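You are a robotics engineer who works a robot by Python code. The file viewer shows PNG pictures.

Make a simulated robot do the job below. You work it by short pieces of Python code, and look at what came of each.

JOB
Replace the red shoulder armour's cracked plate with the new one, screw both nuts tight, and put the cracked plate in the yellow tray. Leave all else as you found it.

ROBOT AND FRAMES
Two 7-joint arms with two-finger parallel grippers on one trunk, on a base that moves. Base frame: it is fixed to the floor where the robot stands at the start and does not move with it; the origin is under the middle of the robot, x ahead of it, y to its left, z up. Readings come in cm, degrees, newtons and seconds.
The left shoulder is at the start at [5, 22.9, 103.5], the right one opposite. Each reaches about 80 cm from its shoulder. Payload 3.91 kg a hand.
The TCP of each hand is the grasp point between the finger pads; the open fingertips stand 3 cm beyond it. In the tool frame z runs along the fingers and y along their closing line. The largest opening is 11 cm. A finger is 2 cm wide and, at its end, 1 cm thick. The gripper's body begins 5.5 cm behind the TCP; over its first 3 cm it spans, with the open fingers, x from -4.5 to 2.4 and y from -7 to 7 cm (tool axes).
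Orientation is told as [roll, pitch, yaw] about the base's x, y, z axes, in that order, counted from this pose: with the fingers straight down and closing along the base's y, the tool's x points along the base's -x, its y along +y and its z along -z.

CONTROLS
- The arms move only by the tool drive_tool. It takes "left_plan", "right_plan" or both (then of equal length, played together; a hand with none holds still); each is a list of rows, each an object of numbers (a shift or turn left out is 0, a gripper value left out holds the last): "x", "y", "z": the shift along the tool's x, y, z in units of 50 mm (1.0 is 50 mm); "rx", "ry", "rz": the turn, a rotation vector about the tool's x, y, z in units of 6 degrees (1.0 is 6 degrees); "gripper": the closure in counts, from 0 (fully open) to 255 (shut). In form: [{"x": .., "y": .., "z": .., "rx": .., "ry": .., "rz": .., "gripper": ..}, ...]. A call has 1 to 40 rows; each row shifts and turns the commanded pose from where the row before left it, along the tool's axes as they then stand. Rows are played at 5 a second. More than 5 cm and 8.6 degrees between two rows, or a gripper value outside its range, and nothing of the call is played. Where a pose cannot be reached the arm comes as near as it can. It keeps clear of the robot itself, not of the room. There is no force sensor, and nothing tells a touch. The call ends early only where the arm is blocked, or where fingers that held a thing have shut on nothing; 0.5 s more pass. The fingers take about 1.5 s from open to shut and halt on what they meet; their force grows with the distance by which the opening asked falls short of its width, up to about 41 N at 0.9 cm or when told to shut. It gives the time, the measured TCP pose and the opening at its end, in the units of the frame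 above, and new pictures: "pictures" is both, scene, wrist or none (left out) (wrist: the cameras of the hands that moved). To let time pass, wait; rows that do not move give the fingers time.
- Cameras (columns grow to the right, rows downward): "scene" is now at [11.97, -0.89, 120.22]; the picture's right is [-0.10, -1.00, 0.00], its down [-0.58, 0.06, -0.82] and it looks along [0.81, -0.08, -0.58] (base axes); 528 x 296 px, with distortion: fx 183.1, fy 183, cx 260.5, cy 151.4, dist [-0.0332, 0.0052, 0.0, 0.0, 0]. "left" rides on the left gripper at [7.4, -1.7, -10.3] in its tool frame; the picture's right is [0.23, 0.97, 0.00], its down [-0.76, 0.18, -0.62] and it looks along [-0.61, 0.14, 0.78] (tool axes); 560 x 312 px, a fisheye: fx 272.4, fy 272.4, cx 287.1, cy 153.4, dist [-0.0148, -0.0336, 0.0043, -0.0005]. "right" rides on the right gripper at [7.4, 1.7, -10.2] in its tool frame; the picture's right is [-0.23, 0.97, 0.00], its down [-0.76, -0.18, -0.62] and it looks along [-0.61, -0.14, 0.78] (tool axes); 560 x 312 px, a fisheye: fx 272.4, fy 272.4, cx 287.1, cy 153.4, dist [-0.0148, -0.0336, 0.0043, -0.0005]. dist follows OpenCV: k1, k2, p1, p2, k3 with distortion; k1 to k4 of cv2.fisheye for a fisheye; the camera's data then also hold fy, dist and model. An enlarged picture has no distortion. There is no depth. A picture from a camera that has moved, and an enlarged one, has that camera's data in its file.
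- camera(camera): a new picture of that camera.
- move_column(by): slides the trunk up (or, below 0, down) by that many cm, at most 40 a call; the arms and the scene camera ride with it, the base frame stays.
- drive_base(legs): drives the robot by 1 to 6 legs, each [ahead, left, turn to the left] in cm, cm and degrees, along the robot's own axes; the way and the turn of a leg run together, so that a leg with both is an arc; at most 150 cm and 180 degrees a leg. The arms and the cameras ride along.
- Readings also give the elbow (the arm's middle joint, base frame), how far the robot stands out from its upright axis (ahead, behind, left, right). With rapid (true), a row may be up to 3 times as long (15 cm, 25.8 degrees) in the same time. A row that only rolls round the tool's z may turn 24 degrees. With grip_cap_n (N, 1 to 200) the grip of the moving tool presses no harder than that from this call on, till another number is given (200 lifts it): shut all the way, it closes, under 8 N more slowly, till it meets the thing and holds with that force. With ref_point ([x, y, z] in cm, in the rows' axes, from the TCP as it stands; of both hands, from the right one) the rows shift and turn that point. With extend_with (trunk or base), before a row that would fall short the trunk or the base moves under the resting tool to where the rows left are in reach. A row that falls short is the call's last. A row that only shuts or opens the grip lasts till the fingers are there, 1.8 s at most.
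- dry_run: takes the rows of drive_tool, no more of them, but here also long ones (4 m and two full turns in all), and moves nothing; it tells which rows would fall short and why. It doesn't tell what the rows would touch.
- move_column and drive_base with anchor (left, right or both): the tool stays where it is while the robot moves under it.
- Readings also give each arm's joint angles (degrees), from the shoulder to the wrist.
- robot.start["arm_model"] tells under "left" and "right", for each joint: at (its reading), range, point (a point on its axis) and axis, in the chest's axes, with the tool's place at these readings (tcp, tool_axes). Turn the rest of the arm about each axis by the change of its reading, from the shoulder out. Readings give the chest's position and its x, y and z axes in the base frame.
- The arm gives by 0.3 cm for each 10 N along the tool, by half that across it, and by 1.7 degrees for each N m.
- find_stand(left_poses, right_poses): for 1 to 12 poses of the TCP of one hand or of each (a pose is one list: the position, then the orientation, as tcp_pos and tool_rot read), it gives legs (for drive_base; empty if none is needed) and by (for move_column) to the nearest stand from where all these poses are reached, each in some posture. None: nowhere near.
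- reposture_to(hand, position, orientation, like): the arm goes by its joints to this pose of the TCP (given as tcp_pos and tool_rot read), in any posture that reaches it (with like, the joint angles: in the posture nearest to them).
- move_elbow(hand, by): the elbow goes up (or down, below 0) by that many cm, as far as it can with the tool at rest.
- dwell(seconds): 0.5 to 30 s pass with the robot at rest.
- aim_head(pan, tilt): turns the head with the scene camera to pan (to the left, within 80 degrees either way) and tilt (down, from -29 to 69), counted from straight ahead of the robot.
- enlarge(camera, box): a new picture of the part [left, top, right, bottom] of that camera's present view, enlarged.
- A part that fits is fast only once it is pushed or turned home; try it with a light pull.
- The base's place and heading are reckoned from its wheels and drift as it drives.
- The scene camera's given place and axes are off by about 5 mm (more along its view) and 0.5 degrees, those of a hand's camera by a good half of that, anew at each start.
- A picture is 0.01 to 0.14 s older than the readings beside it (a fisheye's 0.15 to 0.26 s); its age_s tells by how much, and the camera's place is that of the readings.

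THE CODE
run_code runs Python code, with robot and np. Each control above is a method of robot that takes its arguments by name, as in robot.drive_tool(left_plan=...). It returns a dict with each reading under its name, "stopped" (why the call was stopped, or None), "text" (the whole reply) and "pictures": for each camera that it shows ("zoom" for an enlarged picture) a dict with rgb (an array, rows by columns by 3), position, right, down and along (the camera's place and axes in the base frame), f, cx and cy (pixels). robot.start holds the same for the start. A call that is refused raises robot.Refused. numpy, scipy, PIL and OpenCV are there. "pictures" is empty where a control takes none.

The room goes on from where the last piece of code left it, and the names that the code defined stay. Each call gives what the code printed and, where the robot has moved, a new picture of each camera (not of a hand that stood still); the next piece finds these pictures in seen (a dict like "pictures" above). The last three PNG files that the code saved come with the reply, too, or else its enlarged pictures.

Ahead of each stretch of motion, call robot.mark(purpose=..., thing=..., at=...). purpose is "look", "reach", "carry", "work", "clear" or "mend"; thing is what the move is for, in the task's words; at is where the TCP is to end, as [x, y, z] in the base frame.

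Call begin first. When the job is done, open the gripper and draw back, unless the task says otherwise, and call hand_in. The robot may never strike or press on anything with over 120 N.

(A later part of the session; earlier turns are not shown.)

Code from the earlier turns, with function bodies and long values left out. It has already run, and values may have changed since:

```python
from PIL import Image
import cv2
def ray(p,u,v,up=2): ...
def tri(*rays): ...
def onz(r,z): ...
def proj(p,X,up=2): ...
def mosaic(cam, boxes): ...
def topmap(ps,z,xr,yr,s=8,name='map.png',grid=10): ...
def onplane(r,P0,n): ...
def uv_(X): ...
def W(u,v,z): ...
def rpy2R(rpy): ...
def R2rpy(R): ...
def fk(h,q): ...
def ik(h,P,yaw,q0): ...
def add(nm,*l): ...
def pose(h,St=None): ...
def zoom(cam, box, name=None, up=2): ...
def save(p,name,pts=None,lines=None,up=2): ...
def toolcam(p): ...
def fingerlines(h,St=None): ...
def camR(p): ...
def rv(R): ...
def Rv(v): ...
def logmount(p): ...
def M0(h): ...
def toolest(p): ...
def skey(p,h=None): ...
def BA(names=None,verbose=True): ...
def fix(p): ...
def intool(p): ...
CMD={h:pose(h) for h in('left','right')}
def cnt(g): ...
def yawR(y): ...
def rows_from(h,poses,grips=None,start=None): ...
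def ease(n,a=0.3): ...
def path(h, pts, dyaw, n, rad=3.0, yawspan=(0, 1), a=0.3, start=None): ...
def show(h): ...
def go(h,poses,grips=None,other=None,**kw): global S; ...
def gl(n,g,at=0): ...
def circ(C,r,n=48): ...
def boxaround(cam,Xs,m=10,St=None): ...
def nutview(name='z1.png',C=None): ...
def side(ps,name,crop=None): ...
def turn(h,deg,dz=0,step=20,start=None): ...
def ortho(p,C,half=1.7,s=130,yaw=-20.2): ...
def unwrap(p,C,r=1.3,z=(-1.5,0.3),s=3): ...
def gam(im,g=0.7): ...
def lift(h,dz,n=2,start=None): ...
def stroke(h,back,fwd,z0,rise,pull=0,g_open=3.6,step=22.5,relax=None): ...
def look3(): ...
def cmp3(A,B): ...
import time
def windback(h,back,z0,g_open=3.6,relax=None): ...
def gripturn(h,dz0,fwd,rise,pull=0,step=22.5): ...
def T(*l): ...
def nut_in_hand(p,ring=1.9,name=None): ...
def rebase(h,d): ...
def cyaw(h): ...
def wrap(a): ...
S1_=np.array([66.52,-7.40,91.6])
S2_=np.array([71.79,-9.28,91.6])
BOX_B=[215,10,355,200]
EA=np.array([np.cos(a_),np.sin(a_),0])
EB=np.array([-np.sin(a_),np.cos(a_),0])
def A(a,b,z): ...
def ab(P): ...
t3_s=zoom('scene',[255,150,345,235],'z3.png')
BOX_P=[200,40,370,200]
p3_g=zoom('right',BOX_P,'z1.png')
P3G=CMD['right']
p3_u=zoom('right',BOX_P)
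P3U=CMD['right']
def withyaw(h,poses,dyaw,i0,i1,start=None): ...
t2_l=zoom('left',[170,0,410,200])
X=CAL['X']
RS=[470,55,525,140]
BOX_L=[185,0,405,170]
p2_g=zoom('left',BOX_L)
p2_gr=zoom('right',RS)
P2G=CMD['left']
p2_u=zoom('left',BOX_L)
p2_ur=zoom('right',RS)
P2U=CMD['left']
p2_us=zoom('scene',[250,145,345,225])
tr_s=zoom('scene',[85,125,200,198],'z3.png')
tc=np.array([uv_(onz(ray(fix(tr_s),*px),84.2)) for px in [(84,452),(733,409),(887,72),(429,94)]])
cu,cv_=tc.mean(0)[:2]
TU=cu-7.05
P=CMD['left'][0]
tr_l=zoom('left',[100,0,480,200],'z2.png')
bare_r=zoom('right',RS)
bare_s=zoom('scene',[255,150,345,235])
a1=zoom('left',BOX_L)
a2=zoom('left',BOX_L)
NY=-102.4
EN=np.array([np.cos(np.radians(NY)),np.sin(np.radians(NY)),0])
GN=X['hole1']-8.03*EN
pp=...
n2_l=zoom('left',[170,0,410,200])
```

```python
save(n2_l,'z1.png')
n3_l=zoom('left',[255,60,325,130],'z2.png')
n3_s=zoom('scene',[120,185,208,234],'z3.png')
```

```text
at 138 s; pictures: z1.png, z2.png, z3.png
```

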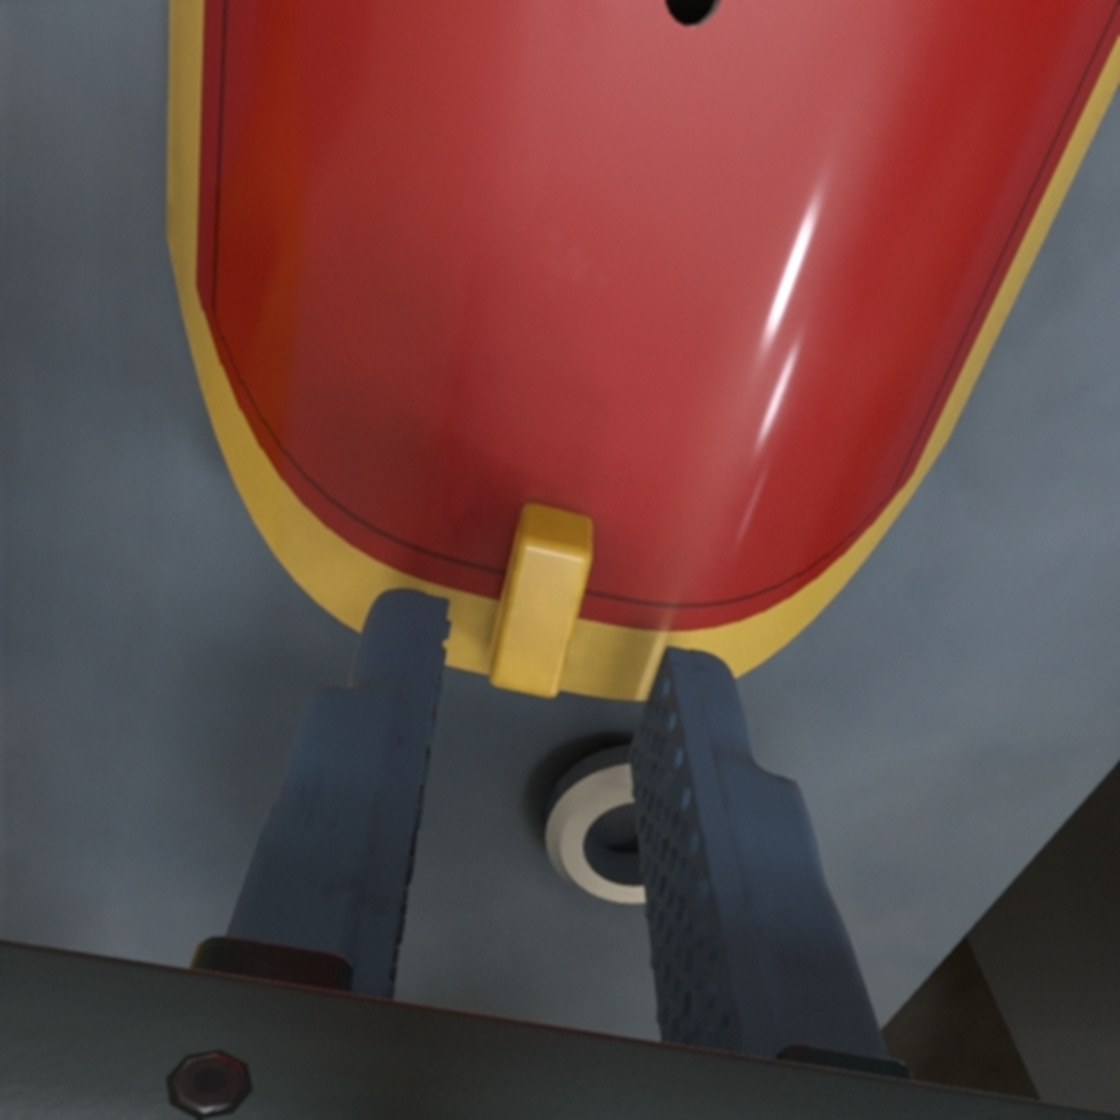

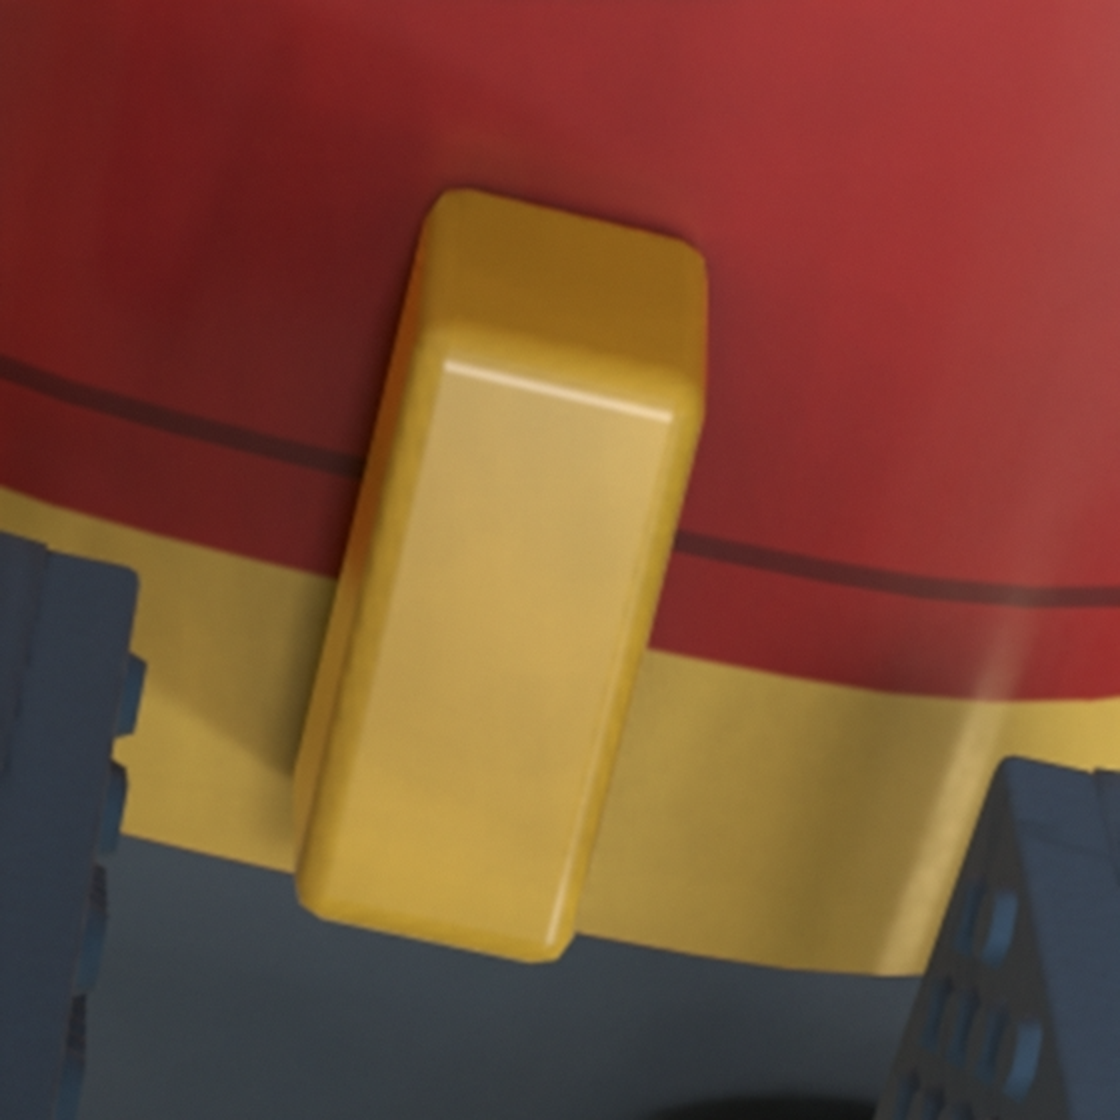

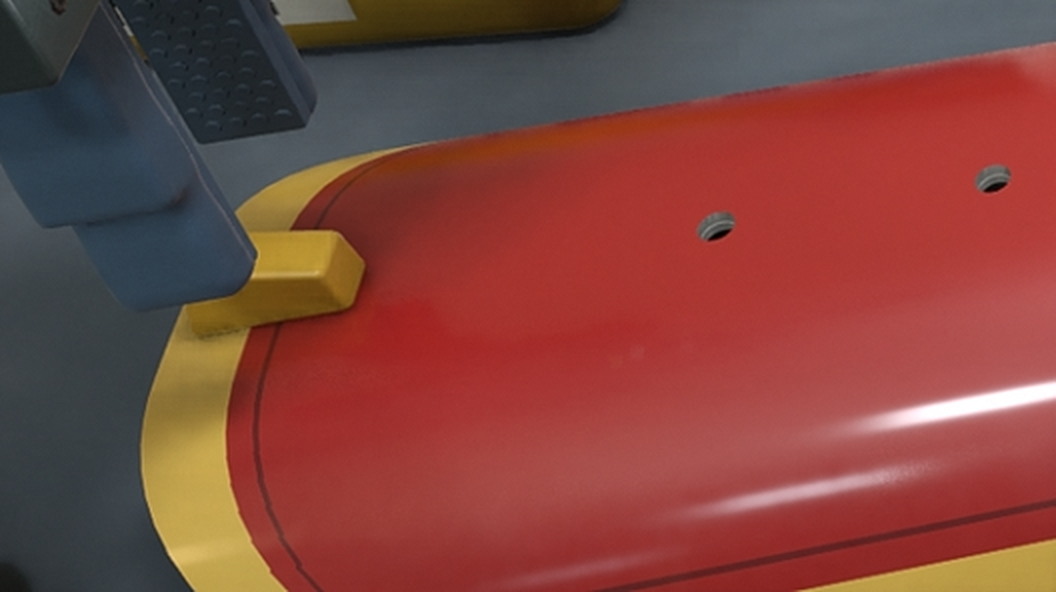

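```python
P,R=CMD['left']
pp=path('left',[P+R@np.array([0.19,-0.07,3.11])],0,5)
go('left',pp+[pp[-1]],gl(6,255,5)); time.sleep(0.3)
n_g=zoom('left',BOX_L); print(toolest(n_g)[0])
side([p2_u,n_g],'z1.png')
def blend(p,q,name):
    a=cv2.cvtColor(np.ascontiguousarray(p['rgb']),cv2.COLOR_RGB2GRAY); b=cv2.cvtColor(np.ascontiguousarray(q['rgb']),cv2.COLOR_RGB2GRAY)
    Image.fromarray(np.dstack([a,b,b])).resize((a.shape[1]*2,a.shape[0]*2),Image.LANCZOS).save(name)
blend(p2_u,n_g,'z2.png')
```

```text
t=140.4 left P [76.91 27.29 87.36] uv [62.76 52.17] rot [-0.1, -0.2, 77.9] gap 1.07 | err [0.   0.06 0.02] [ 0.17 -0.14  0.3 ] | q [118.9, 53.6, -120.2, 113.3, -76.9, 78.0, -28.5] chest [29.55, 18.59, 103.46] stopped None
[76.89 27.25 87.3 ]
at 140 s; pictures: scene, left, z1.png, z2.png
```

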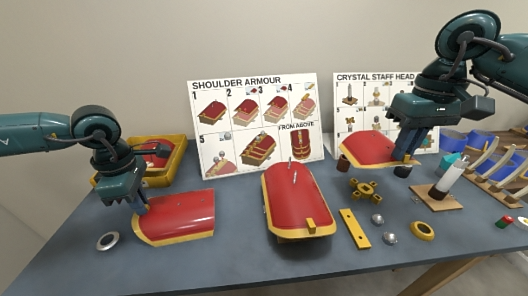

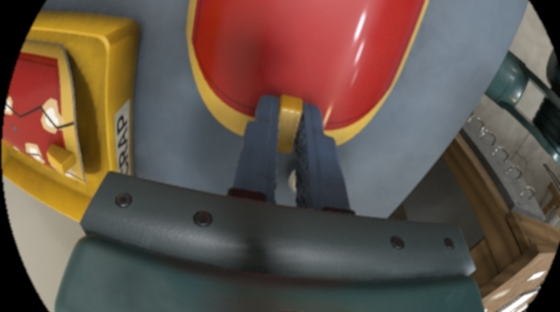

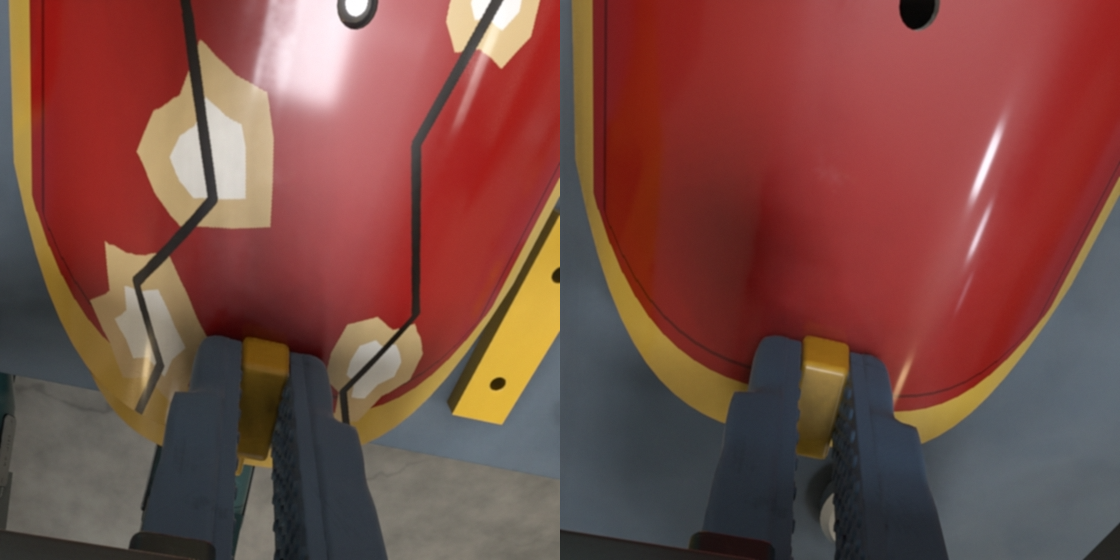

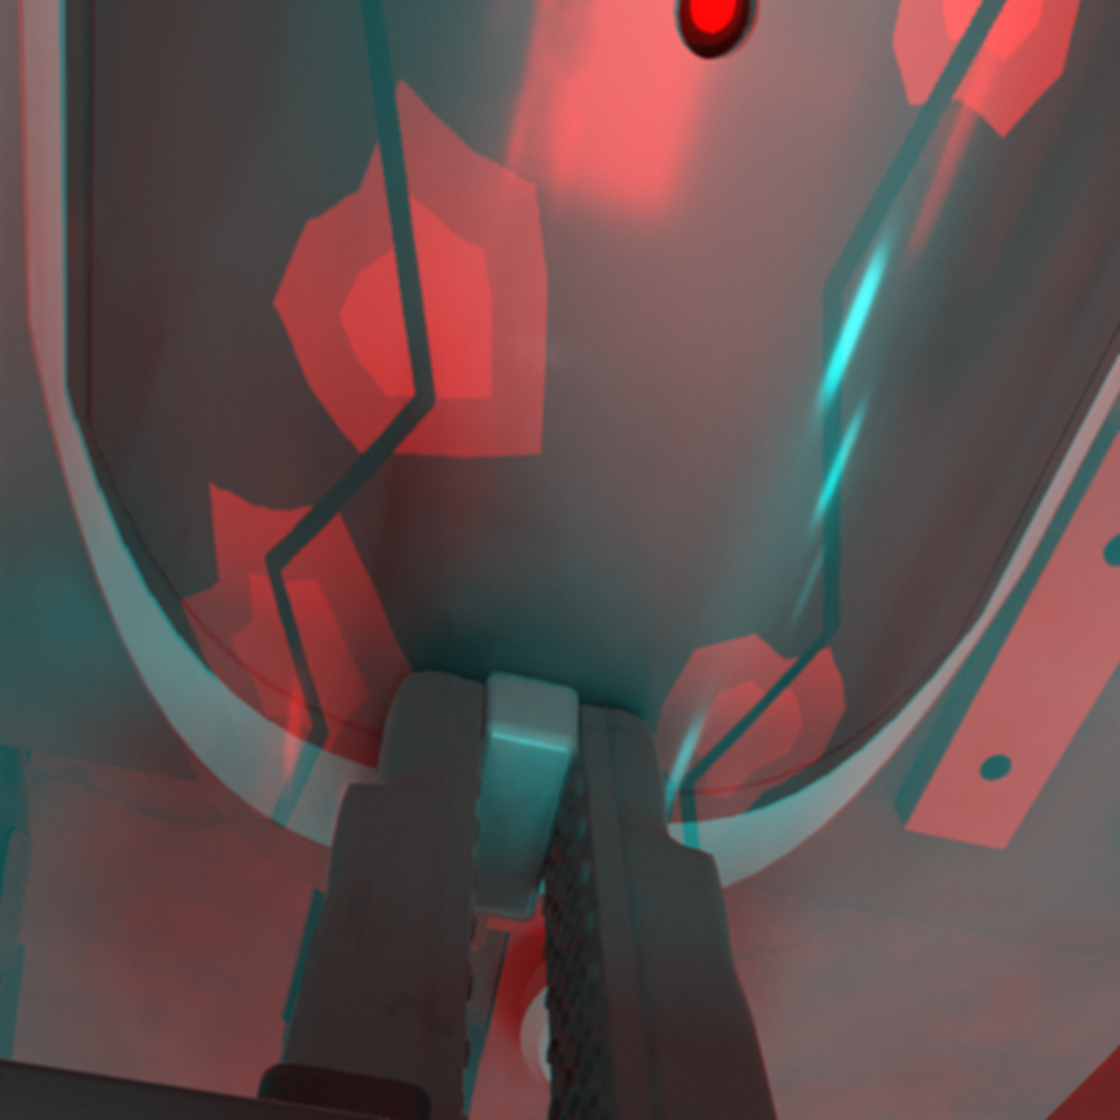

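```python
robot.mark(purpose='carry',thing='new plate onto the studs',at=[float(x) for x in P2G[0]])
P=CMD['left'][0]; G=P2U[0]
pp=path('left',[np.r_[P[:2],99],np.r_[G[:2],100.8],np.r_[G[:2],95.3]],wrap(R2rpy(P2U[1])[2]-cyaw('left')),24,rad=3.5,yawspan=(0.08,0.75),a=0.22)
th=np.linspace(-1.03,1.03,15)
plate=np.array([[x,8.4*np.sin(t),3.4+8.4*(1-np.cos(t))] for t in th for x in np.linspace(-1.6+4.7*(t/1.03)**2,15.7,25)])
npost=np.cross(X['posterBR']-X['posterBL'],X['posterTL']-X['posterBL']); npost/=np.linalg.norm(npost)
dm=[];dp=[]
for (Pa,Ra),(Pb,Rb) in zip(pp[:-5],pp[1:-4]):
    for f in np.linspace(0,1,6):
        Q=(plate@Ra.T+Pa)*(1-f)+(plate@Rb.T+Pb)*f
        dm.append(min(np.linalg.norm(Q-s,axis=1).min() for s in (S1_,S2_))); dp.append(np.abs((Q-X['posterBL'])@npost).min())
print(min(dm),min(dp),max(abs(r.get('rz',0))*6 for r in rows_from('left',pp)))
assert min(dm)>0.9 and min(dp)>4
go('left',pp); time.sleep(0.5)
n_u=zoom('left',BOX_L); n_ur=zoom('right',RS); n_us=zoom('scene',[250,145,345,225]); print(ab(toolest(n_u)[0]))
side([p2_u,n_u],'z1.png'); side([p2_ur,n_ur],'z2.png'); blend(p2_us,n_us,'z3.png')
```

```text
1.3878191884413604 3.2555477093204885 6.596375180305529
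Traceback (most recent call last):
  File "code55", line 13, in <module>
    assert min(dm)>0.9 and min(dp)>4
           ^^^^^^^^^^^^^^^^^^^^^^^^^
AssertionError
at 140 s; pictures: none, as the robot has not moved
```

```python
pp=lift('left',0.8,2)
pp+=path('left',[W(59,51,99),np.r_[G[:2],100.8],np.r_[G[:2],95.3]],wrap(R2rpy(P2U[1])[2]-cyaw('left')),23,rad=3.5,yawspan=(0.1,0.75),a=0.2,start=pp[-1])
dm=[];dp=[]
for (Pa,Ra),(Pb,Rb) in zip(pp[:-5],pp[1:-4]):
    for f in np.linspace(0,1,6):
        Q=(plate@Ra.T+Pa)*(1-f)+(plate@Rb.T+Pb)*f
        dm.append(min(np.linalg.norm(Q-s,axis=1).min() for s in (S1_,S2_))); dp.append(np.abs((Q-X['posterBL'])@npost).min())
print(min(dm),np.array(dp[::6]),max(abs(r.get('rz',0))*6 for r in rows_from('left',pp)))
assert min(dm)>0.9 and min(dp)>=dp[0]-0.01
go('left',pp); time.sleep(0.5)
n_u=zoom('left',BOX_L); n_ur=zoom('right',RS); n_us=zoom('scene',[250,145,345,225]); print(ab(toolest(n_u)[0]))
side([p2_u,n_u],'z1.png'); side([p2_ur,n_ur],'z2.png'); blend(p2_us,n_us,'z3.png')
```

```text
1.3466379273113873 [ 3.33  3.53  3.75  4.43  5.56  7.14  8.13  8.68  8.85  8.28  7.79  7.48  7.37  7.46  7.76  8.28  9.01  9.96 10.6  11.19] 6.910014513788116
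t=145.7 left P [58.89 -4.78 95.41] uv [56.92 15.85] rot [0.3, 0.0, 160.6] gap 1.07 | err [-0.09 -0.    0.11] [-0.28  0.1   0.2 ] | q [132.4, -10.0, -113.4, 85.0, -42.0, 69.8, 77.0] chest [29.55, 18.58, 103.37] stopped None
[-7.97 -0.12 95.32]
at 146 s; pictures: scene, left, z1.png, z2.png, z3.png
```

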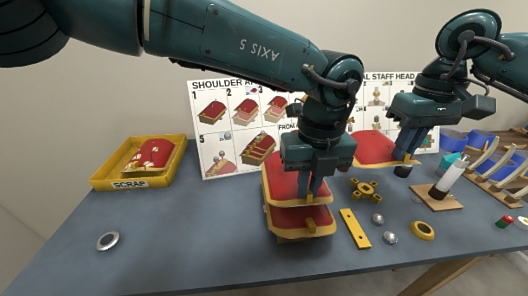

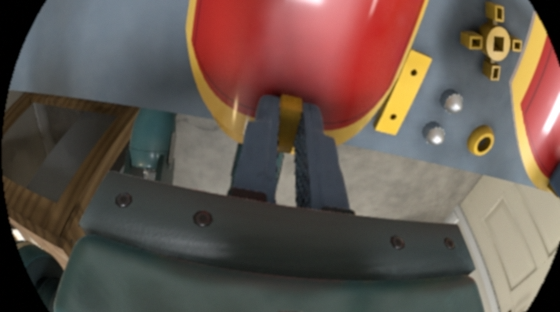

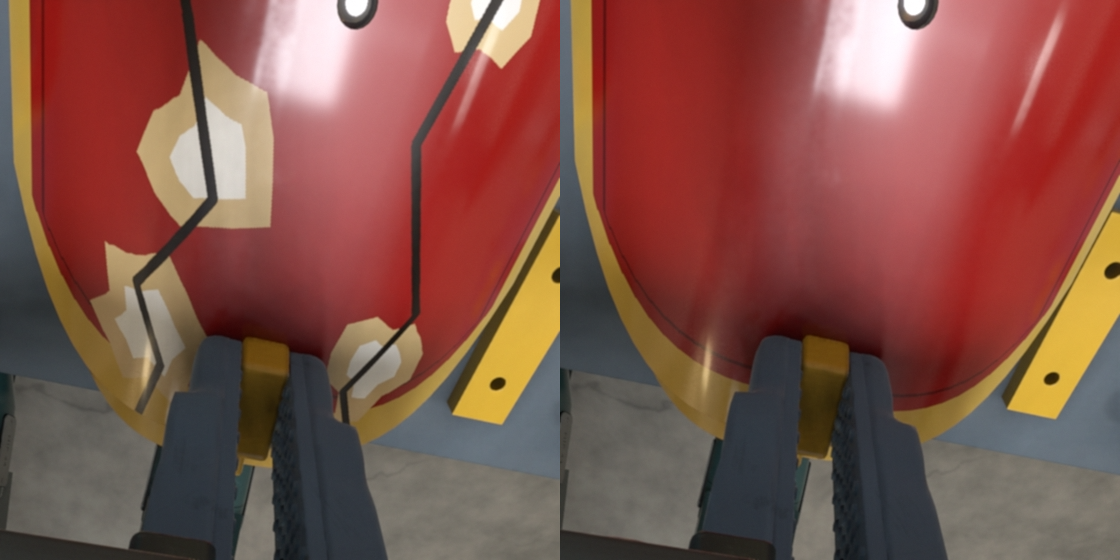

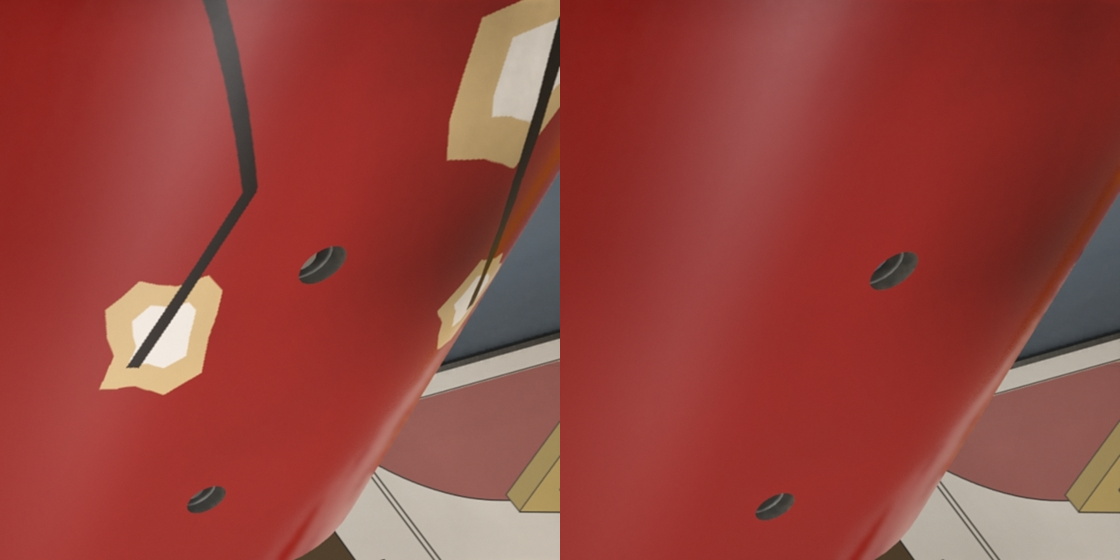

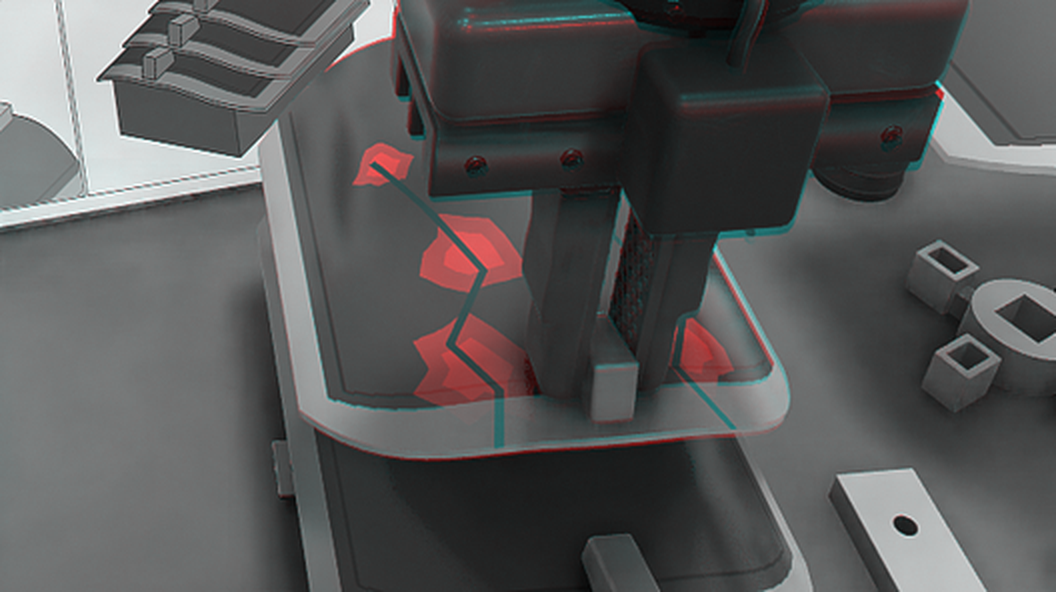

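```python
P,R=CMD['left']
pp=path('left',[P-0.03*EA+0.02*EB+[0,0,-1.1]],0,4)
go('left',pp); time.sleep(0.3); m1=zoom('right',RS); e=toolest(zoom('left',BOX_L))[0]-CMD['left'][0]; print(e)
side([n_ur,m1],'z1.png')
```

```text
t=146.9 left P [59.03 -4.74 94.25] uv [57.04 15.93] rot [0.3, 0.0, 160.6] gap 1.07 | err [0.07 0.01 0.05] [-0.28  0.1   0.2 ] | q [131.6, -10.3, -114.2, 85.8, -42.7, 68.3, 77.5] chest [29.55, 18.58, 103.37] stopped None
[ 0.15 -0.03 -0.01]
at 147 s; pictures: scene, left, z1.png
```

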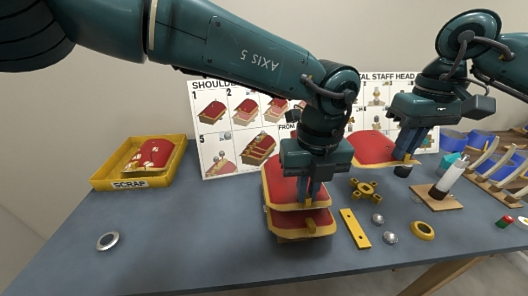

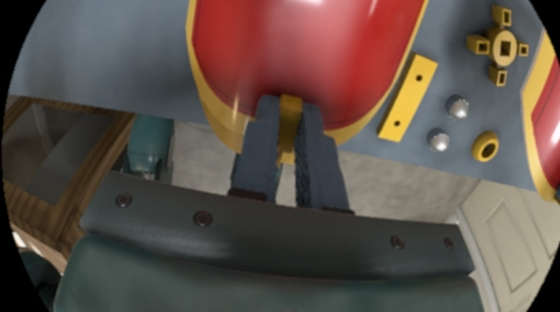

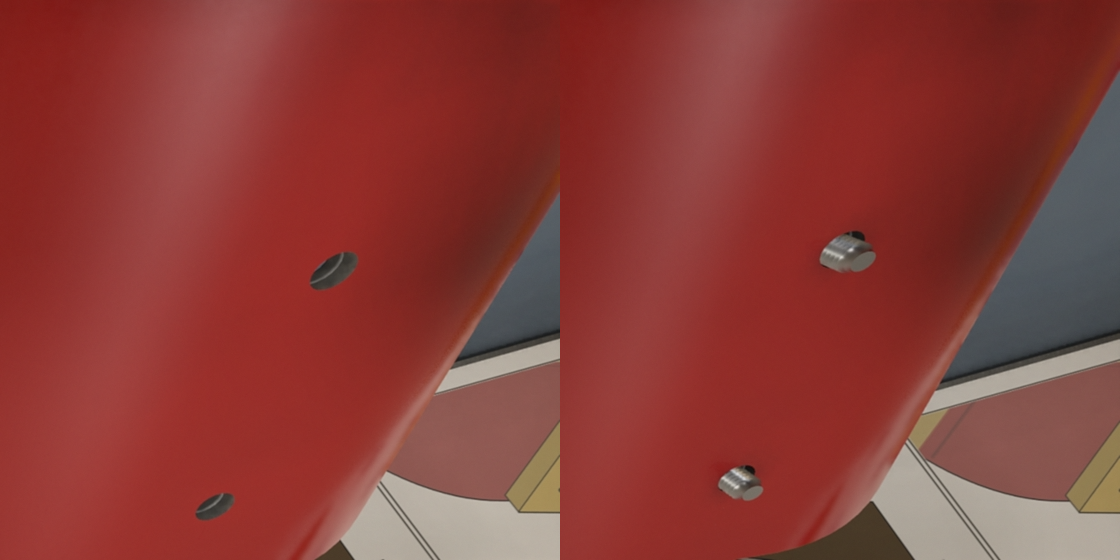

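```python
P,R=CMD['left']
pp=path('left',[np.r_[(P+0.04*EA)[:2],91.6]],0,6)
go('left',pp); time.sleep(0.3); m2=zoom('right',RS); m2l=zoom('left',BOX_L); print(ab(toolest(m2l)[0]))
side([p2_gr,m2],'z1.png'); side([p2_g,m2l],'z2.png')
```

```text
t=148.3 left P [58.99 -4.71 91.85] uv [56.99 15.95] rot [0.3, 0.0, 160.6] gap 1.07 | err [-0.01  0.05  0.25] [-0.28  0.1   0.2 ] | q [129.7, -11.3, -116.0, 87.0, -44.2, 65.2, 78.4] chest [29.54, 18.59, 103.38] stopped None
[-7.96 -0.02 91.84]
at 148 s; pictures: scene, left, z1.png, z2.png
```

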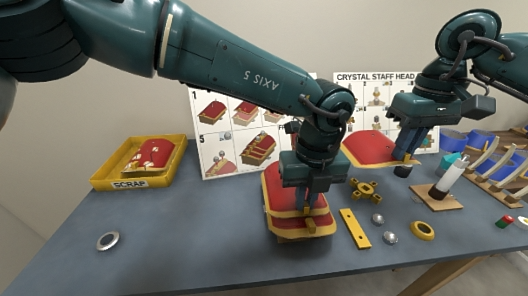

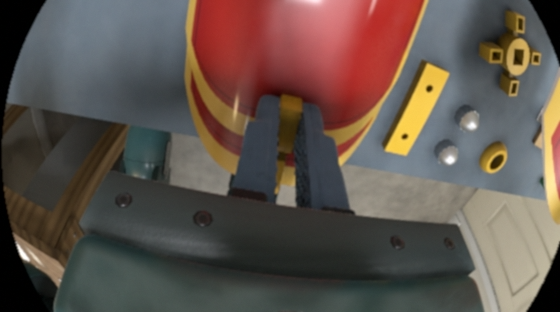

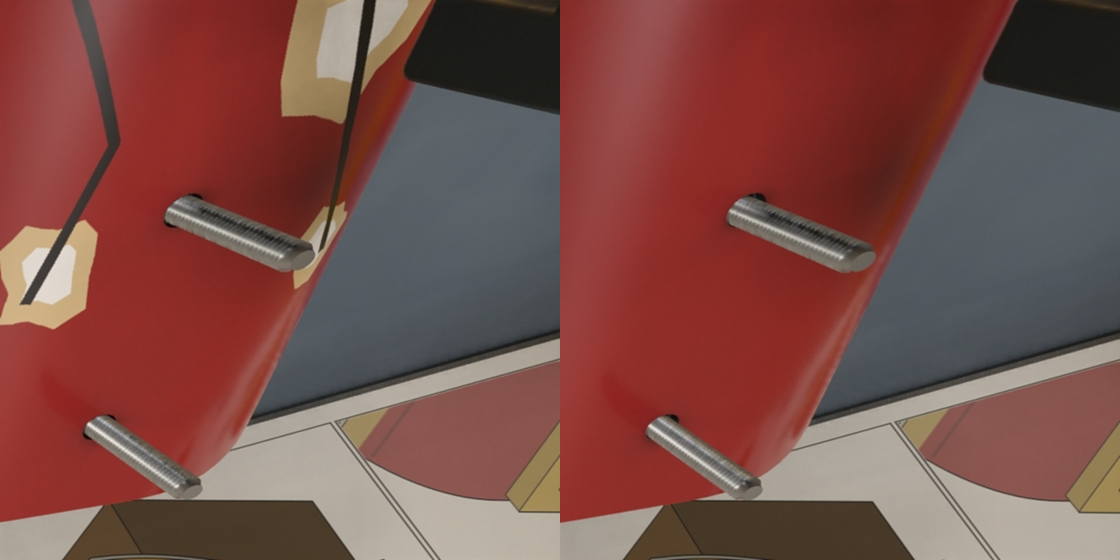

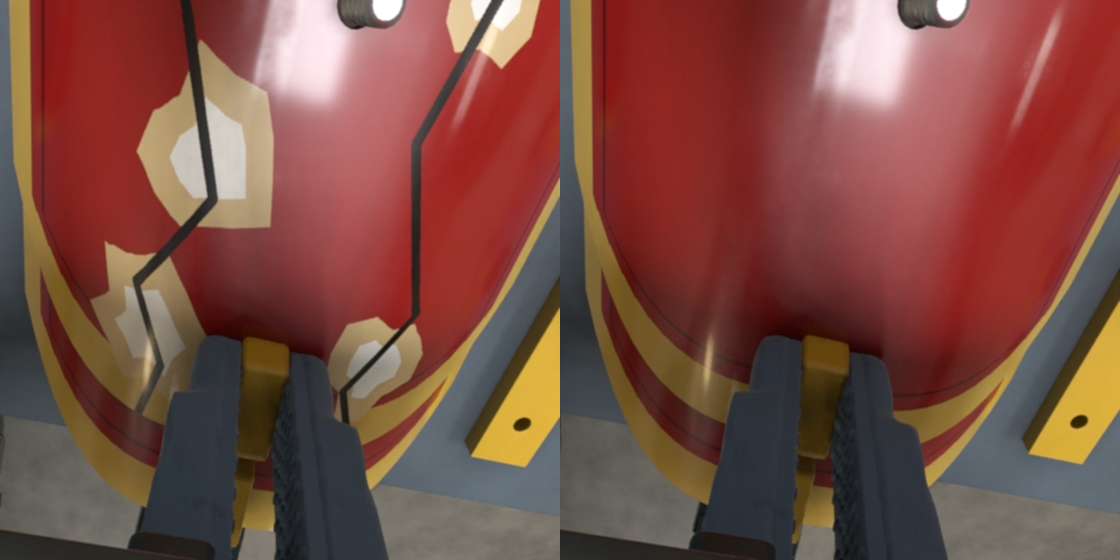

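```python
LH=A(-2,24,100)
robot.mark(purpose='clear',thing='new plate',at=[float(x) for x in LH])
go('left',[CMD['left']],[cnt(3.0)]); time.sleep(0.4); m3=zoom('right',RS); m3l=zoom('left',BOX_L)
side([p2_gr,m3,m3l],'z1.png')
P=CMD['left'][0]
pl_=lift('left',2.4,3); pl_+=path('left',[np.r_[P[:2],98.5],LH],18,12,rad=3,yawspan=(0.1,1),a=0.25,start=pl_[-1])
G=P3U[0]
pr=[CMD['right']]*7+path('right',[np.r_[G[:2],100.5],np.r_[G[:2],95.5]],0,14,rad=3,a=0.3)
pl_+=[pl_[-1]]*(len(pr)-len(pl_))
print([round(float(ab(l[0])[1]-ab(r[0])[1]),1) for l,r in zip(pl_,pr)])
robot.mark(purpose='carry',thing='top plate back onto the studs (left hand draws back)',at=[float(x) for x in P3G[0]])
go('right',pr,other=('left',pl_)); time.sleep(0.5)
q_r=zoom('right',BOX_P); q_s=zoom('scene',[255,140,345,215]); print(ab(toolest(q_r)[0]))
LS=boxaround('left',[A(-4,0,92),A(8,0,92),A(0,0,94),A(0,3,88),A(6,3,88)],4); print(LS)
q_l=zoom('left',LS); save(fix(q_l),'z3.png',lines=[[S1_,S1_+[0,0,0.8]],[S2_,S2_+[0,0,0.8]]])
blend(p3_u,q_r,'z2.png')
```

```text
t=149.1 left P [58.91 -4.72 91.75] uv [56.92 15.91] rot [0.2, 0.0, 160.6] gap 2.98 | err [-0.09  0.04  0.15] [-0.19  0.07  0.2 ] | q [129.7, -11.3, -116.1, 87.1, -44.3, 65.1, 78.5] chest [29.54, 18.59, 103.38] stopped None
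[21.0, 21.0, 21.0, 21.0, 21.0, 22.1, 25.1, 27.9, 30.0, 31.6, 32.5, 33.0, 33.0, 32.0, 30.0, 27.4, 25.0, 24.0, 24.0, 24.0, 24.0]
t=153.6 right P [62.61 -6.07 95.43] uv [60.86 15.92] rot [0.2, 0.0, -19.7] gap 1.06 | err [-0.09 -0.03 -0.07] [ 0.19 -0.07 -0.  ] | q [105.3, 37.7, -87.0, 111.0, -74.2, 96.9, -105.3] chest [29.54, 18.67, 103.4] stopped None
t=153.6 left P [ 72.68  16.11 100.16] uv [62.65 40.22] rot [0.0, -0.1, 178.4] gap 2.99 | err [-0.01  0.23  0.16] [ 0.   0.1 -0. ] | q [141.1, 27.2, -126.0, 102.7, -47.3, 76.6, 73.6] chest [29.54, 18.67, 103.4] stopped None
[-4.12 -0.07 95.45]
[np.float64(444.61802871071575), np.float64(106.49039426604816), np.float64(522.003506474622), np.float64(203.31047949605428)]
at 154 s; pictures: scene, right, left, z1.png, z3.png, z2.png
```

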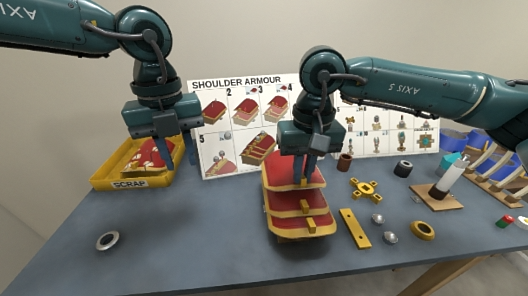

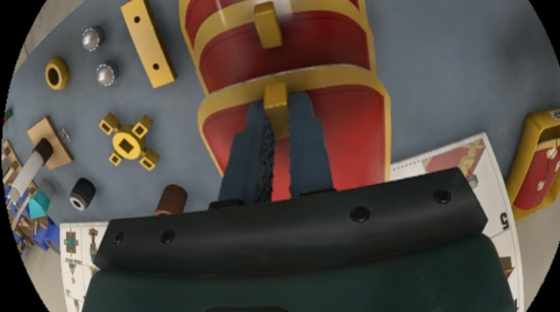

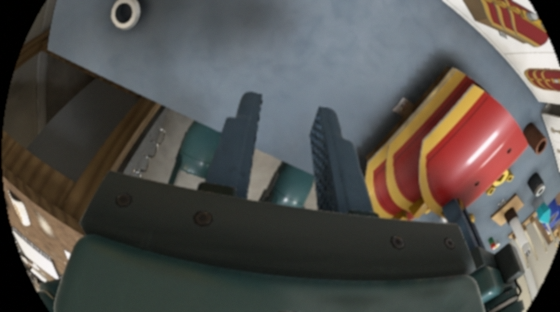

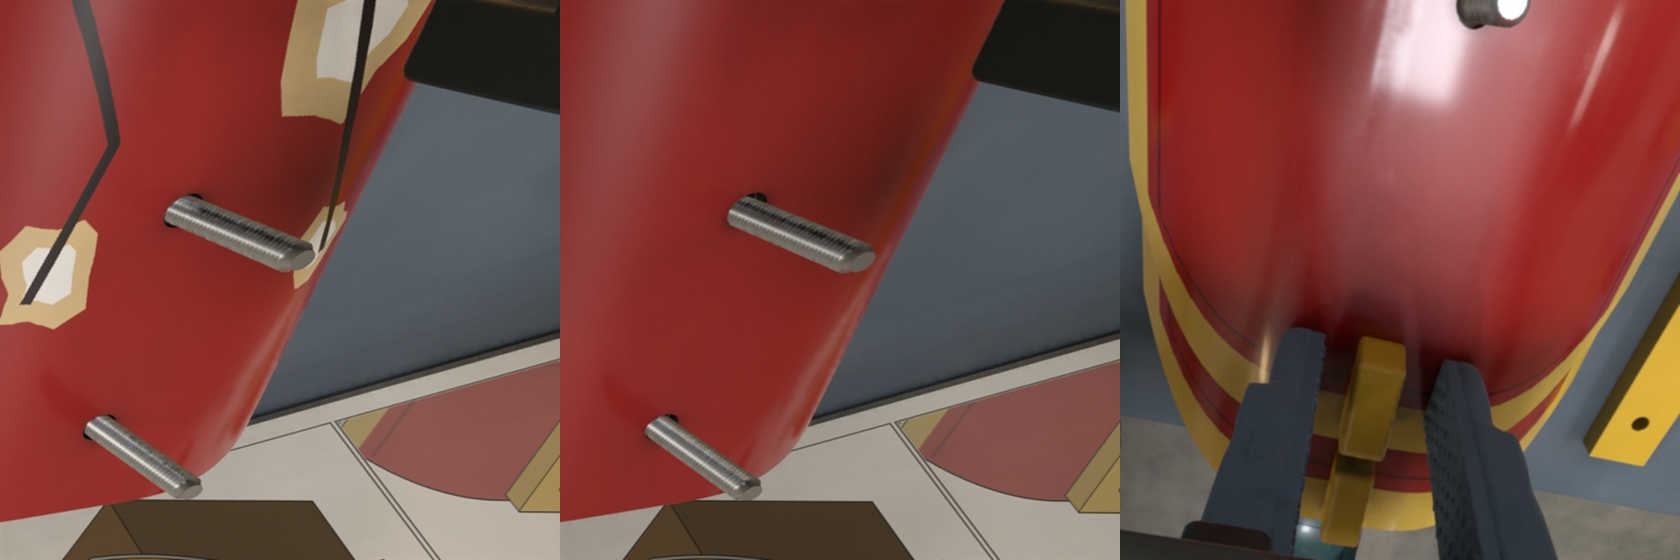

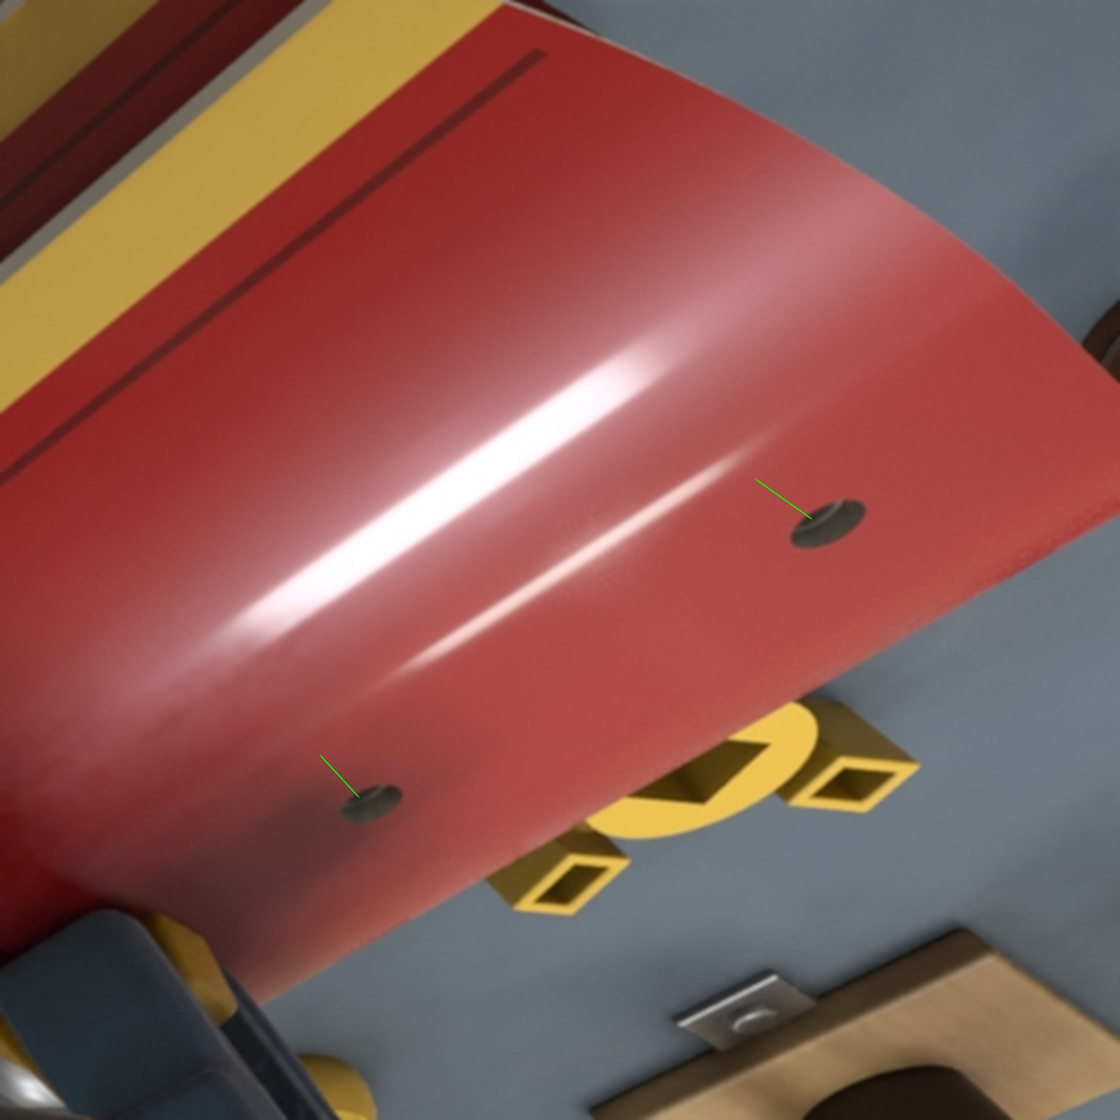

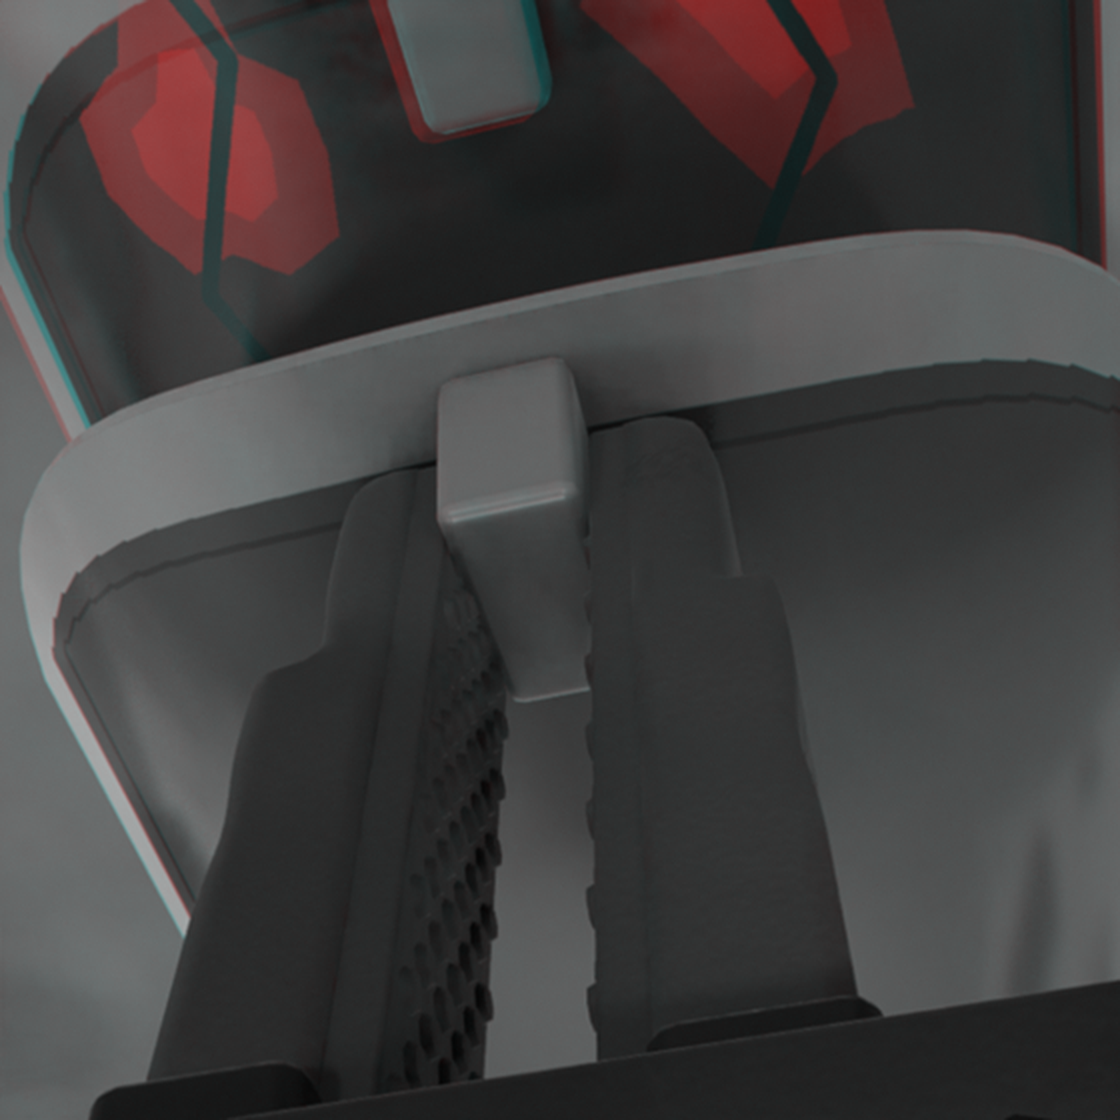

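```python
P,R=CMD['right']
pp=path('right',[P+0.03*EA+0.04*EB+[0,0,-1.3]],0,4)
go('right',pp); time.sleep(0.3); q1=zoom('left',LS); e=toolest(zoom('right',BOX_P))[0]-CMD['right'][0]; print(e)
q1r=zoom('right',BOX_P); side([q_l,q1],'z1.png'); blend(q_r,q1r,'z2.png')
```

```text
t=154.8 right P [62.68 -6.09 94.2 ] uv [60.93 15.93] rot [0.2, 0.0, -19.7] gap 1.06 | err [-0.07 -0.08  0.  ] [ 0.19 -0.07 -0.  ] | q [103.8, 38.0, -87.8, 111.8, -75.8, 95.7, -105.2] chest [29.54, 18.68, 103.4] stopped None
[-0.07 -0.06 -0.04]
at 155 s; pictures: scene, right, z1.png, z2.png
```

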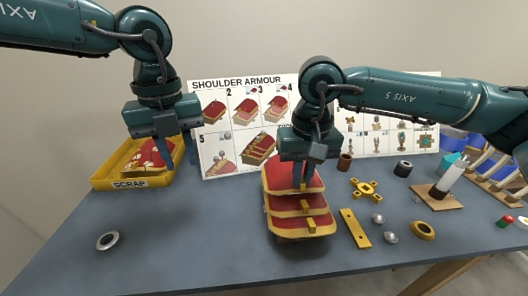

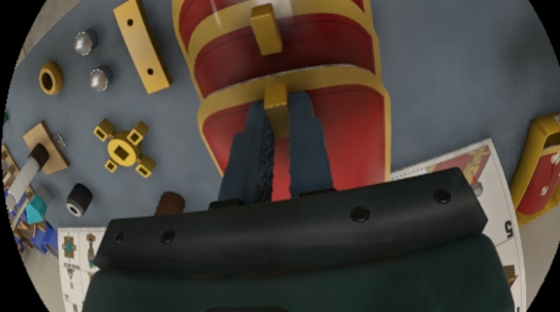

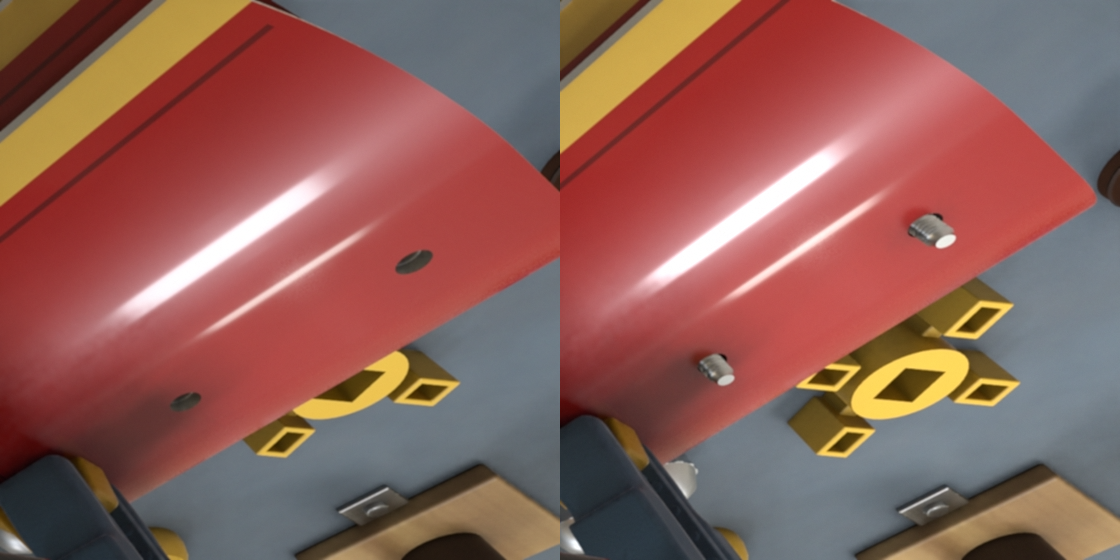

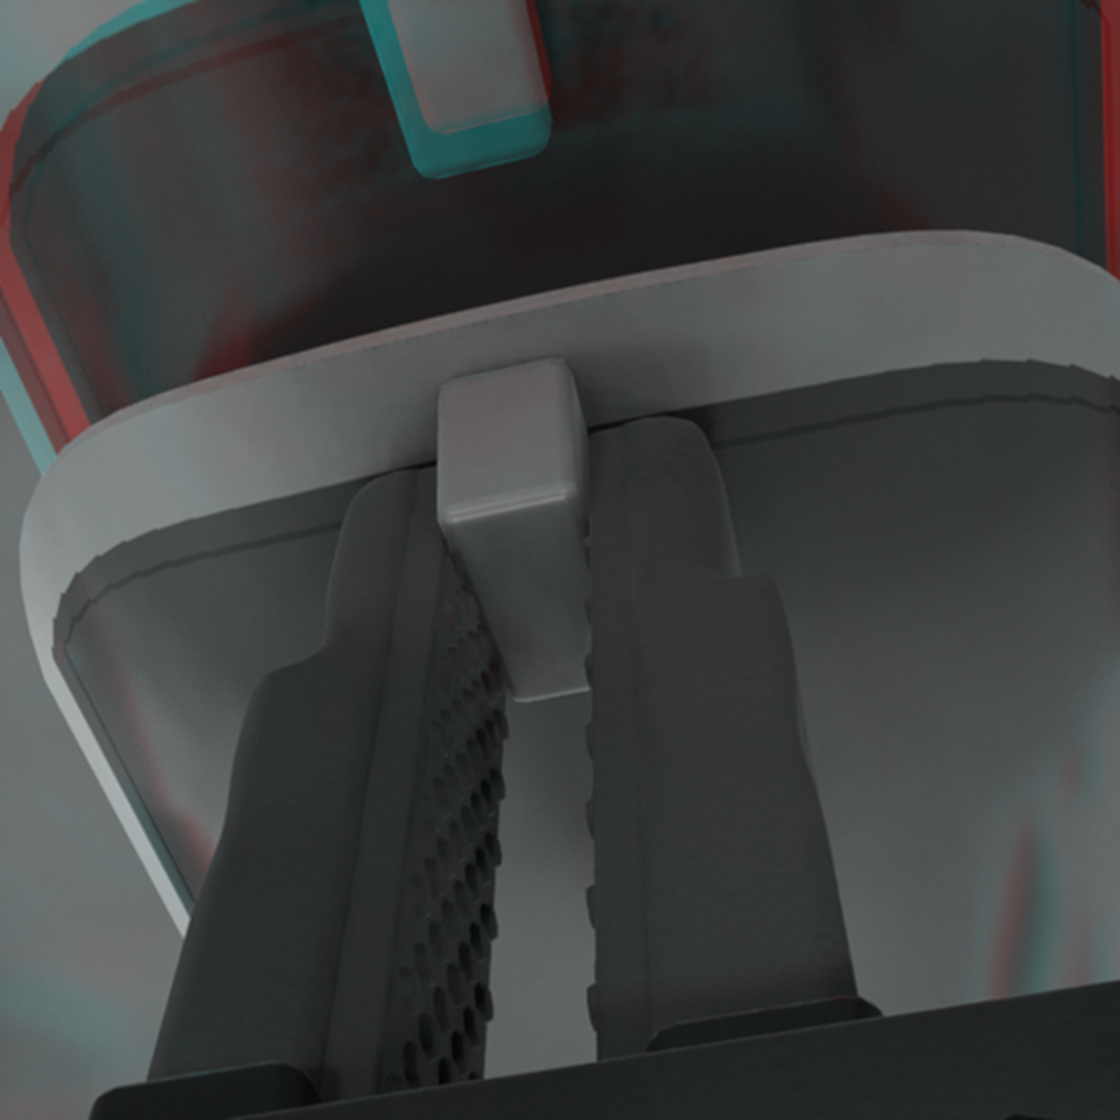

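```python
P,R=CMD['right']
go('right',path('right',[np.r_[P[:2],92.27]],0,5)); time.sleep(0.2)
q2r=zoom('right',BOX_P); print(ab(toolest(q2r)[0])); blend(p3_g,q2r,'z1.png')
assert toolest(q2r)[0][2]<92.6
GB=np.array([53.48,-16.60,83.15])
robot.mark(purpose='reach',thing='gold bar',at=[float(x) for x in GB])
go('right',[CMD['right']],[cnt(4.0)])
pp=lift('right',2.2,3); P=pp[-1][0]
pp+=path('right',[P+[0,0,2.2],np.r_[GB[:2],95],np.r_[GB[:2],85.2]],0,11,rad=4,a=0.25,start=pp[-1])
go('right',pp); time.sleep(0.4)
bh=zoom('right',BOX_B,'z2.png'); print(toolest(bh)[0])
q_s2=zoom('scene',[255,150,345,235]); blend(t3_s,q_s2,'z3.png')
```

```text
t=156.0 right P [62.7  -6.03 92.34] uv [60.93 15.99] rot [0.0, -0.3, -19.7] gap 1.06 | err [-0.05 -0.02  0.07] [-0.1  -0.28 -0.  ] | q [102.8, 38.2, -89.9, 112.8, -77.7, 93.3, -105.0] chest [29.35, 18.5, 103.42] stopped None
[-4.02 -0.03 92.38]
t=157.0 right P [62.67 -6.07 92.16] uv [60.91 15.94] rot [0.0, -0.2, -19.7] gap 3.99 | err [-0.08 -0.06 -0.11] [-0.07 -0.19 -0.  ] | q [102.7, 38.1, -90.0, 112.9, -77.9, 93.2, -104.9] chest [29.36, 18.5, 103.4] stopped None
t=160.2 right P [ 53.48 -16.48  85.12] uv [55.88  3.  ] rot [0.0, -0.2, -19.7] gap 3.99 | err [ 0.    0.12 -0.08] [-0.07 -0.19 -0.  ] | q [94.3, 67.4, -93.4, 129.8, -88.5, 89.3, -117.6] chest [29.37, 18.5, 103.38] stopped None
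[ 53.46 -16.53  85.  ]
at 160 s; pictures: scene, right, z1.png, z2.png, z3.png
```

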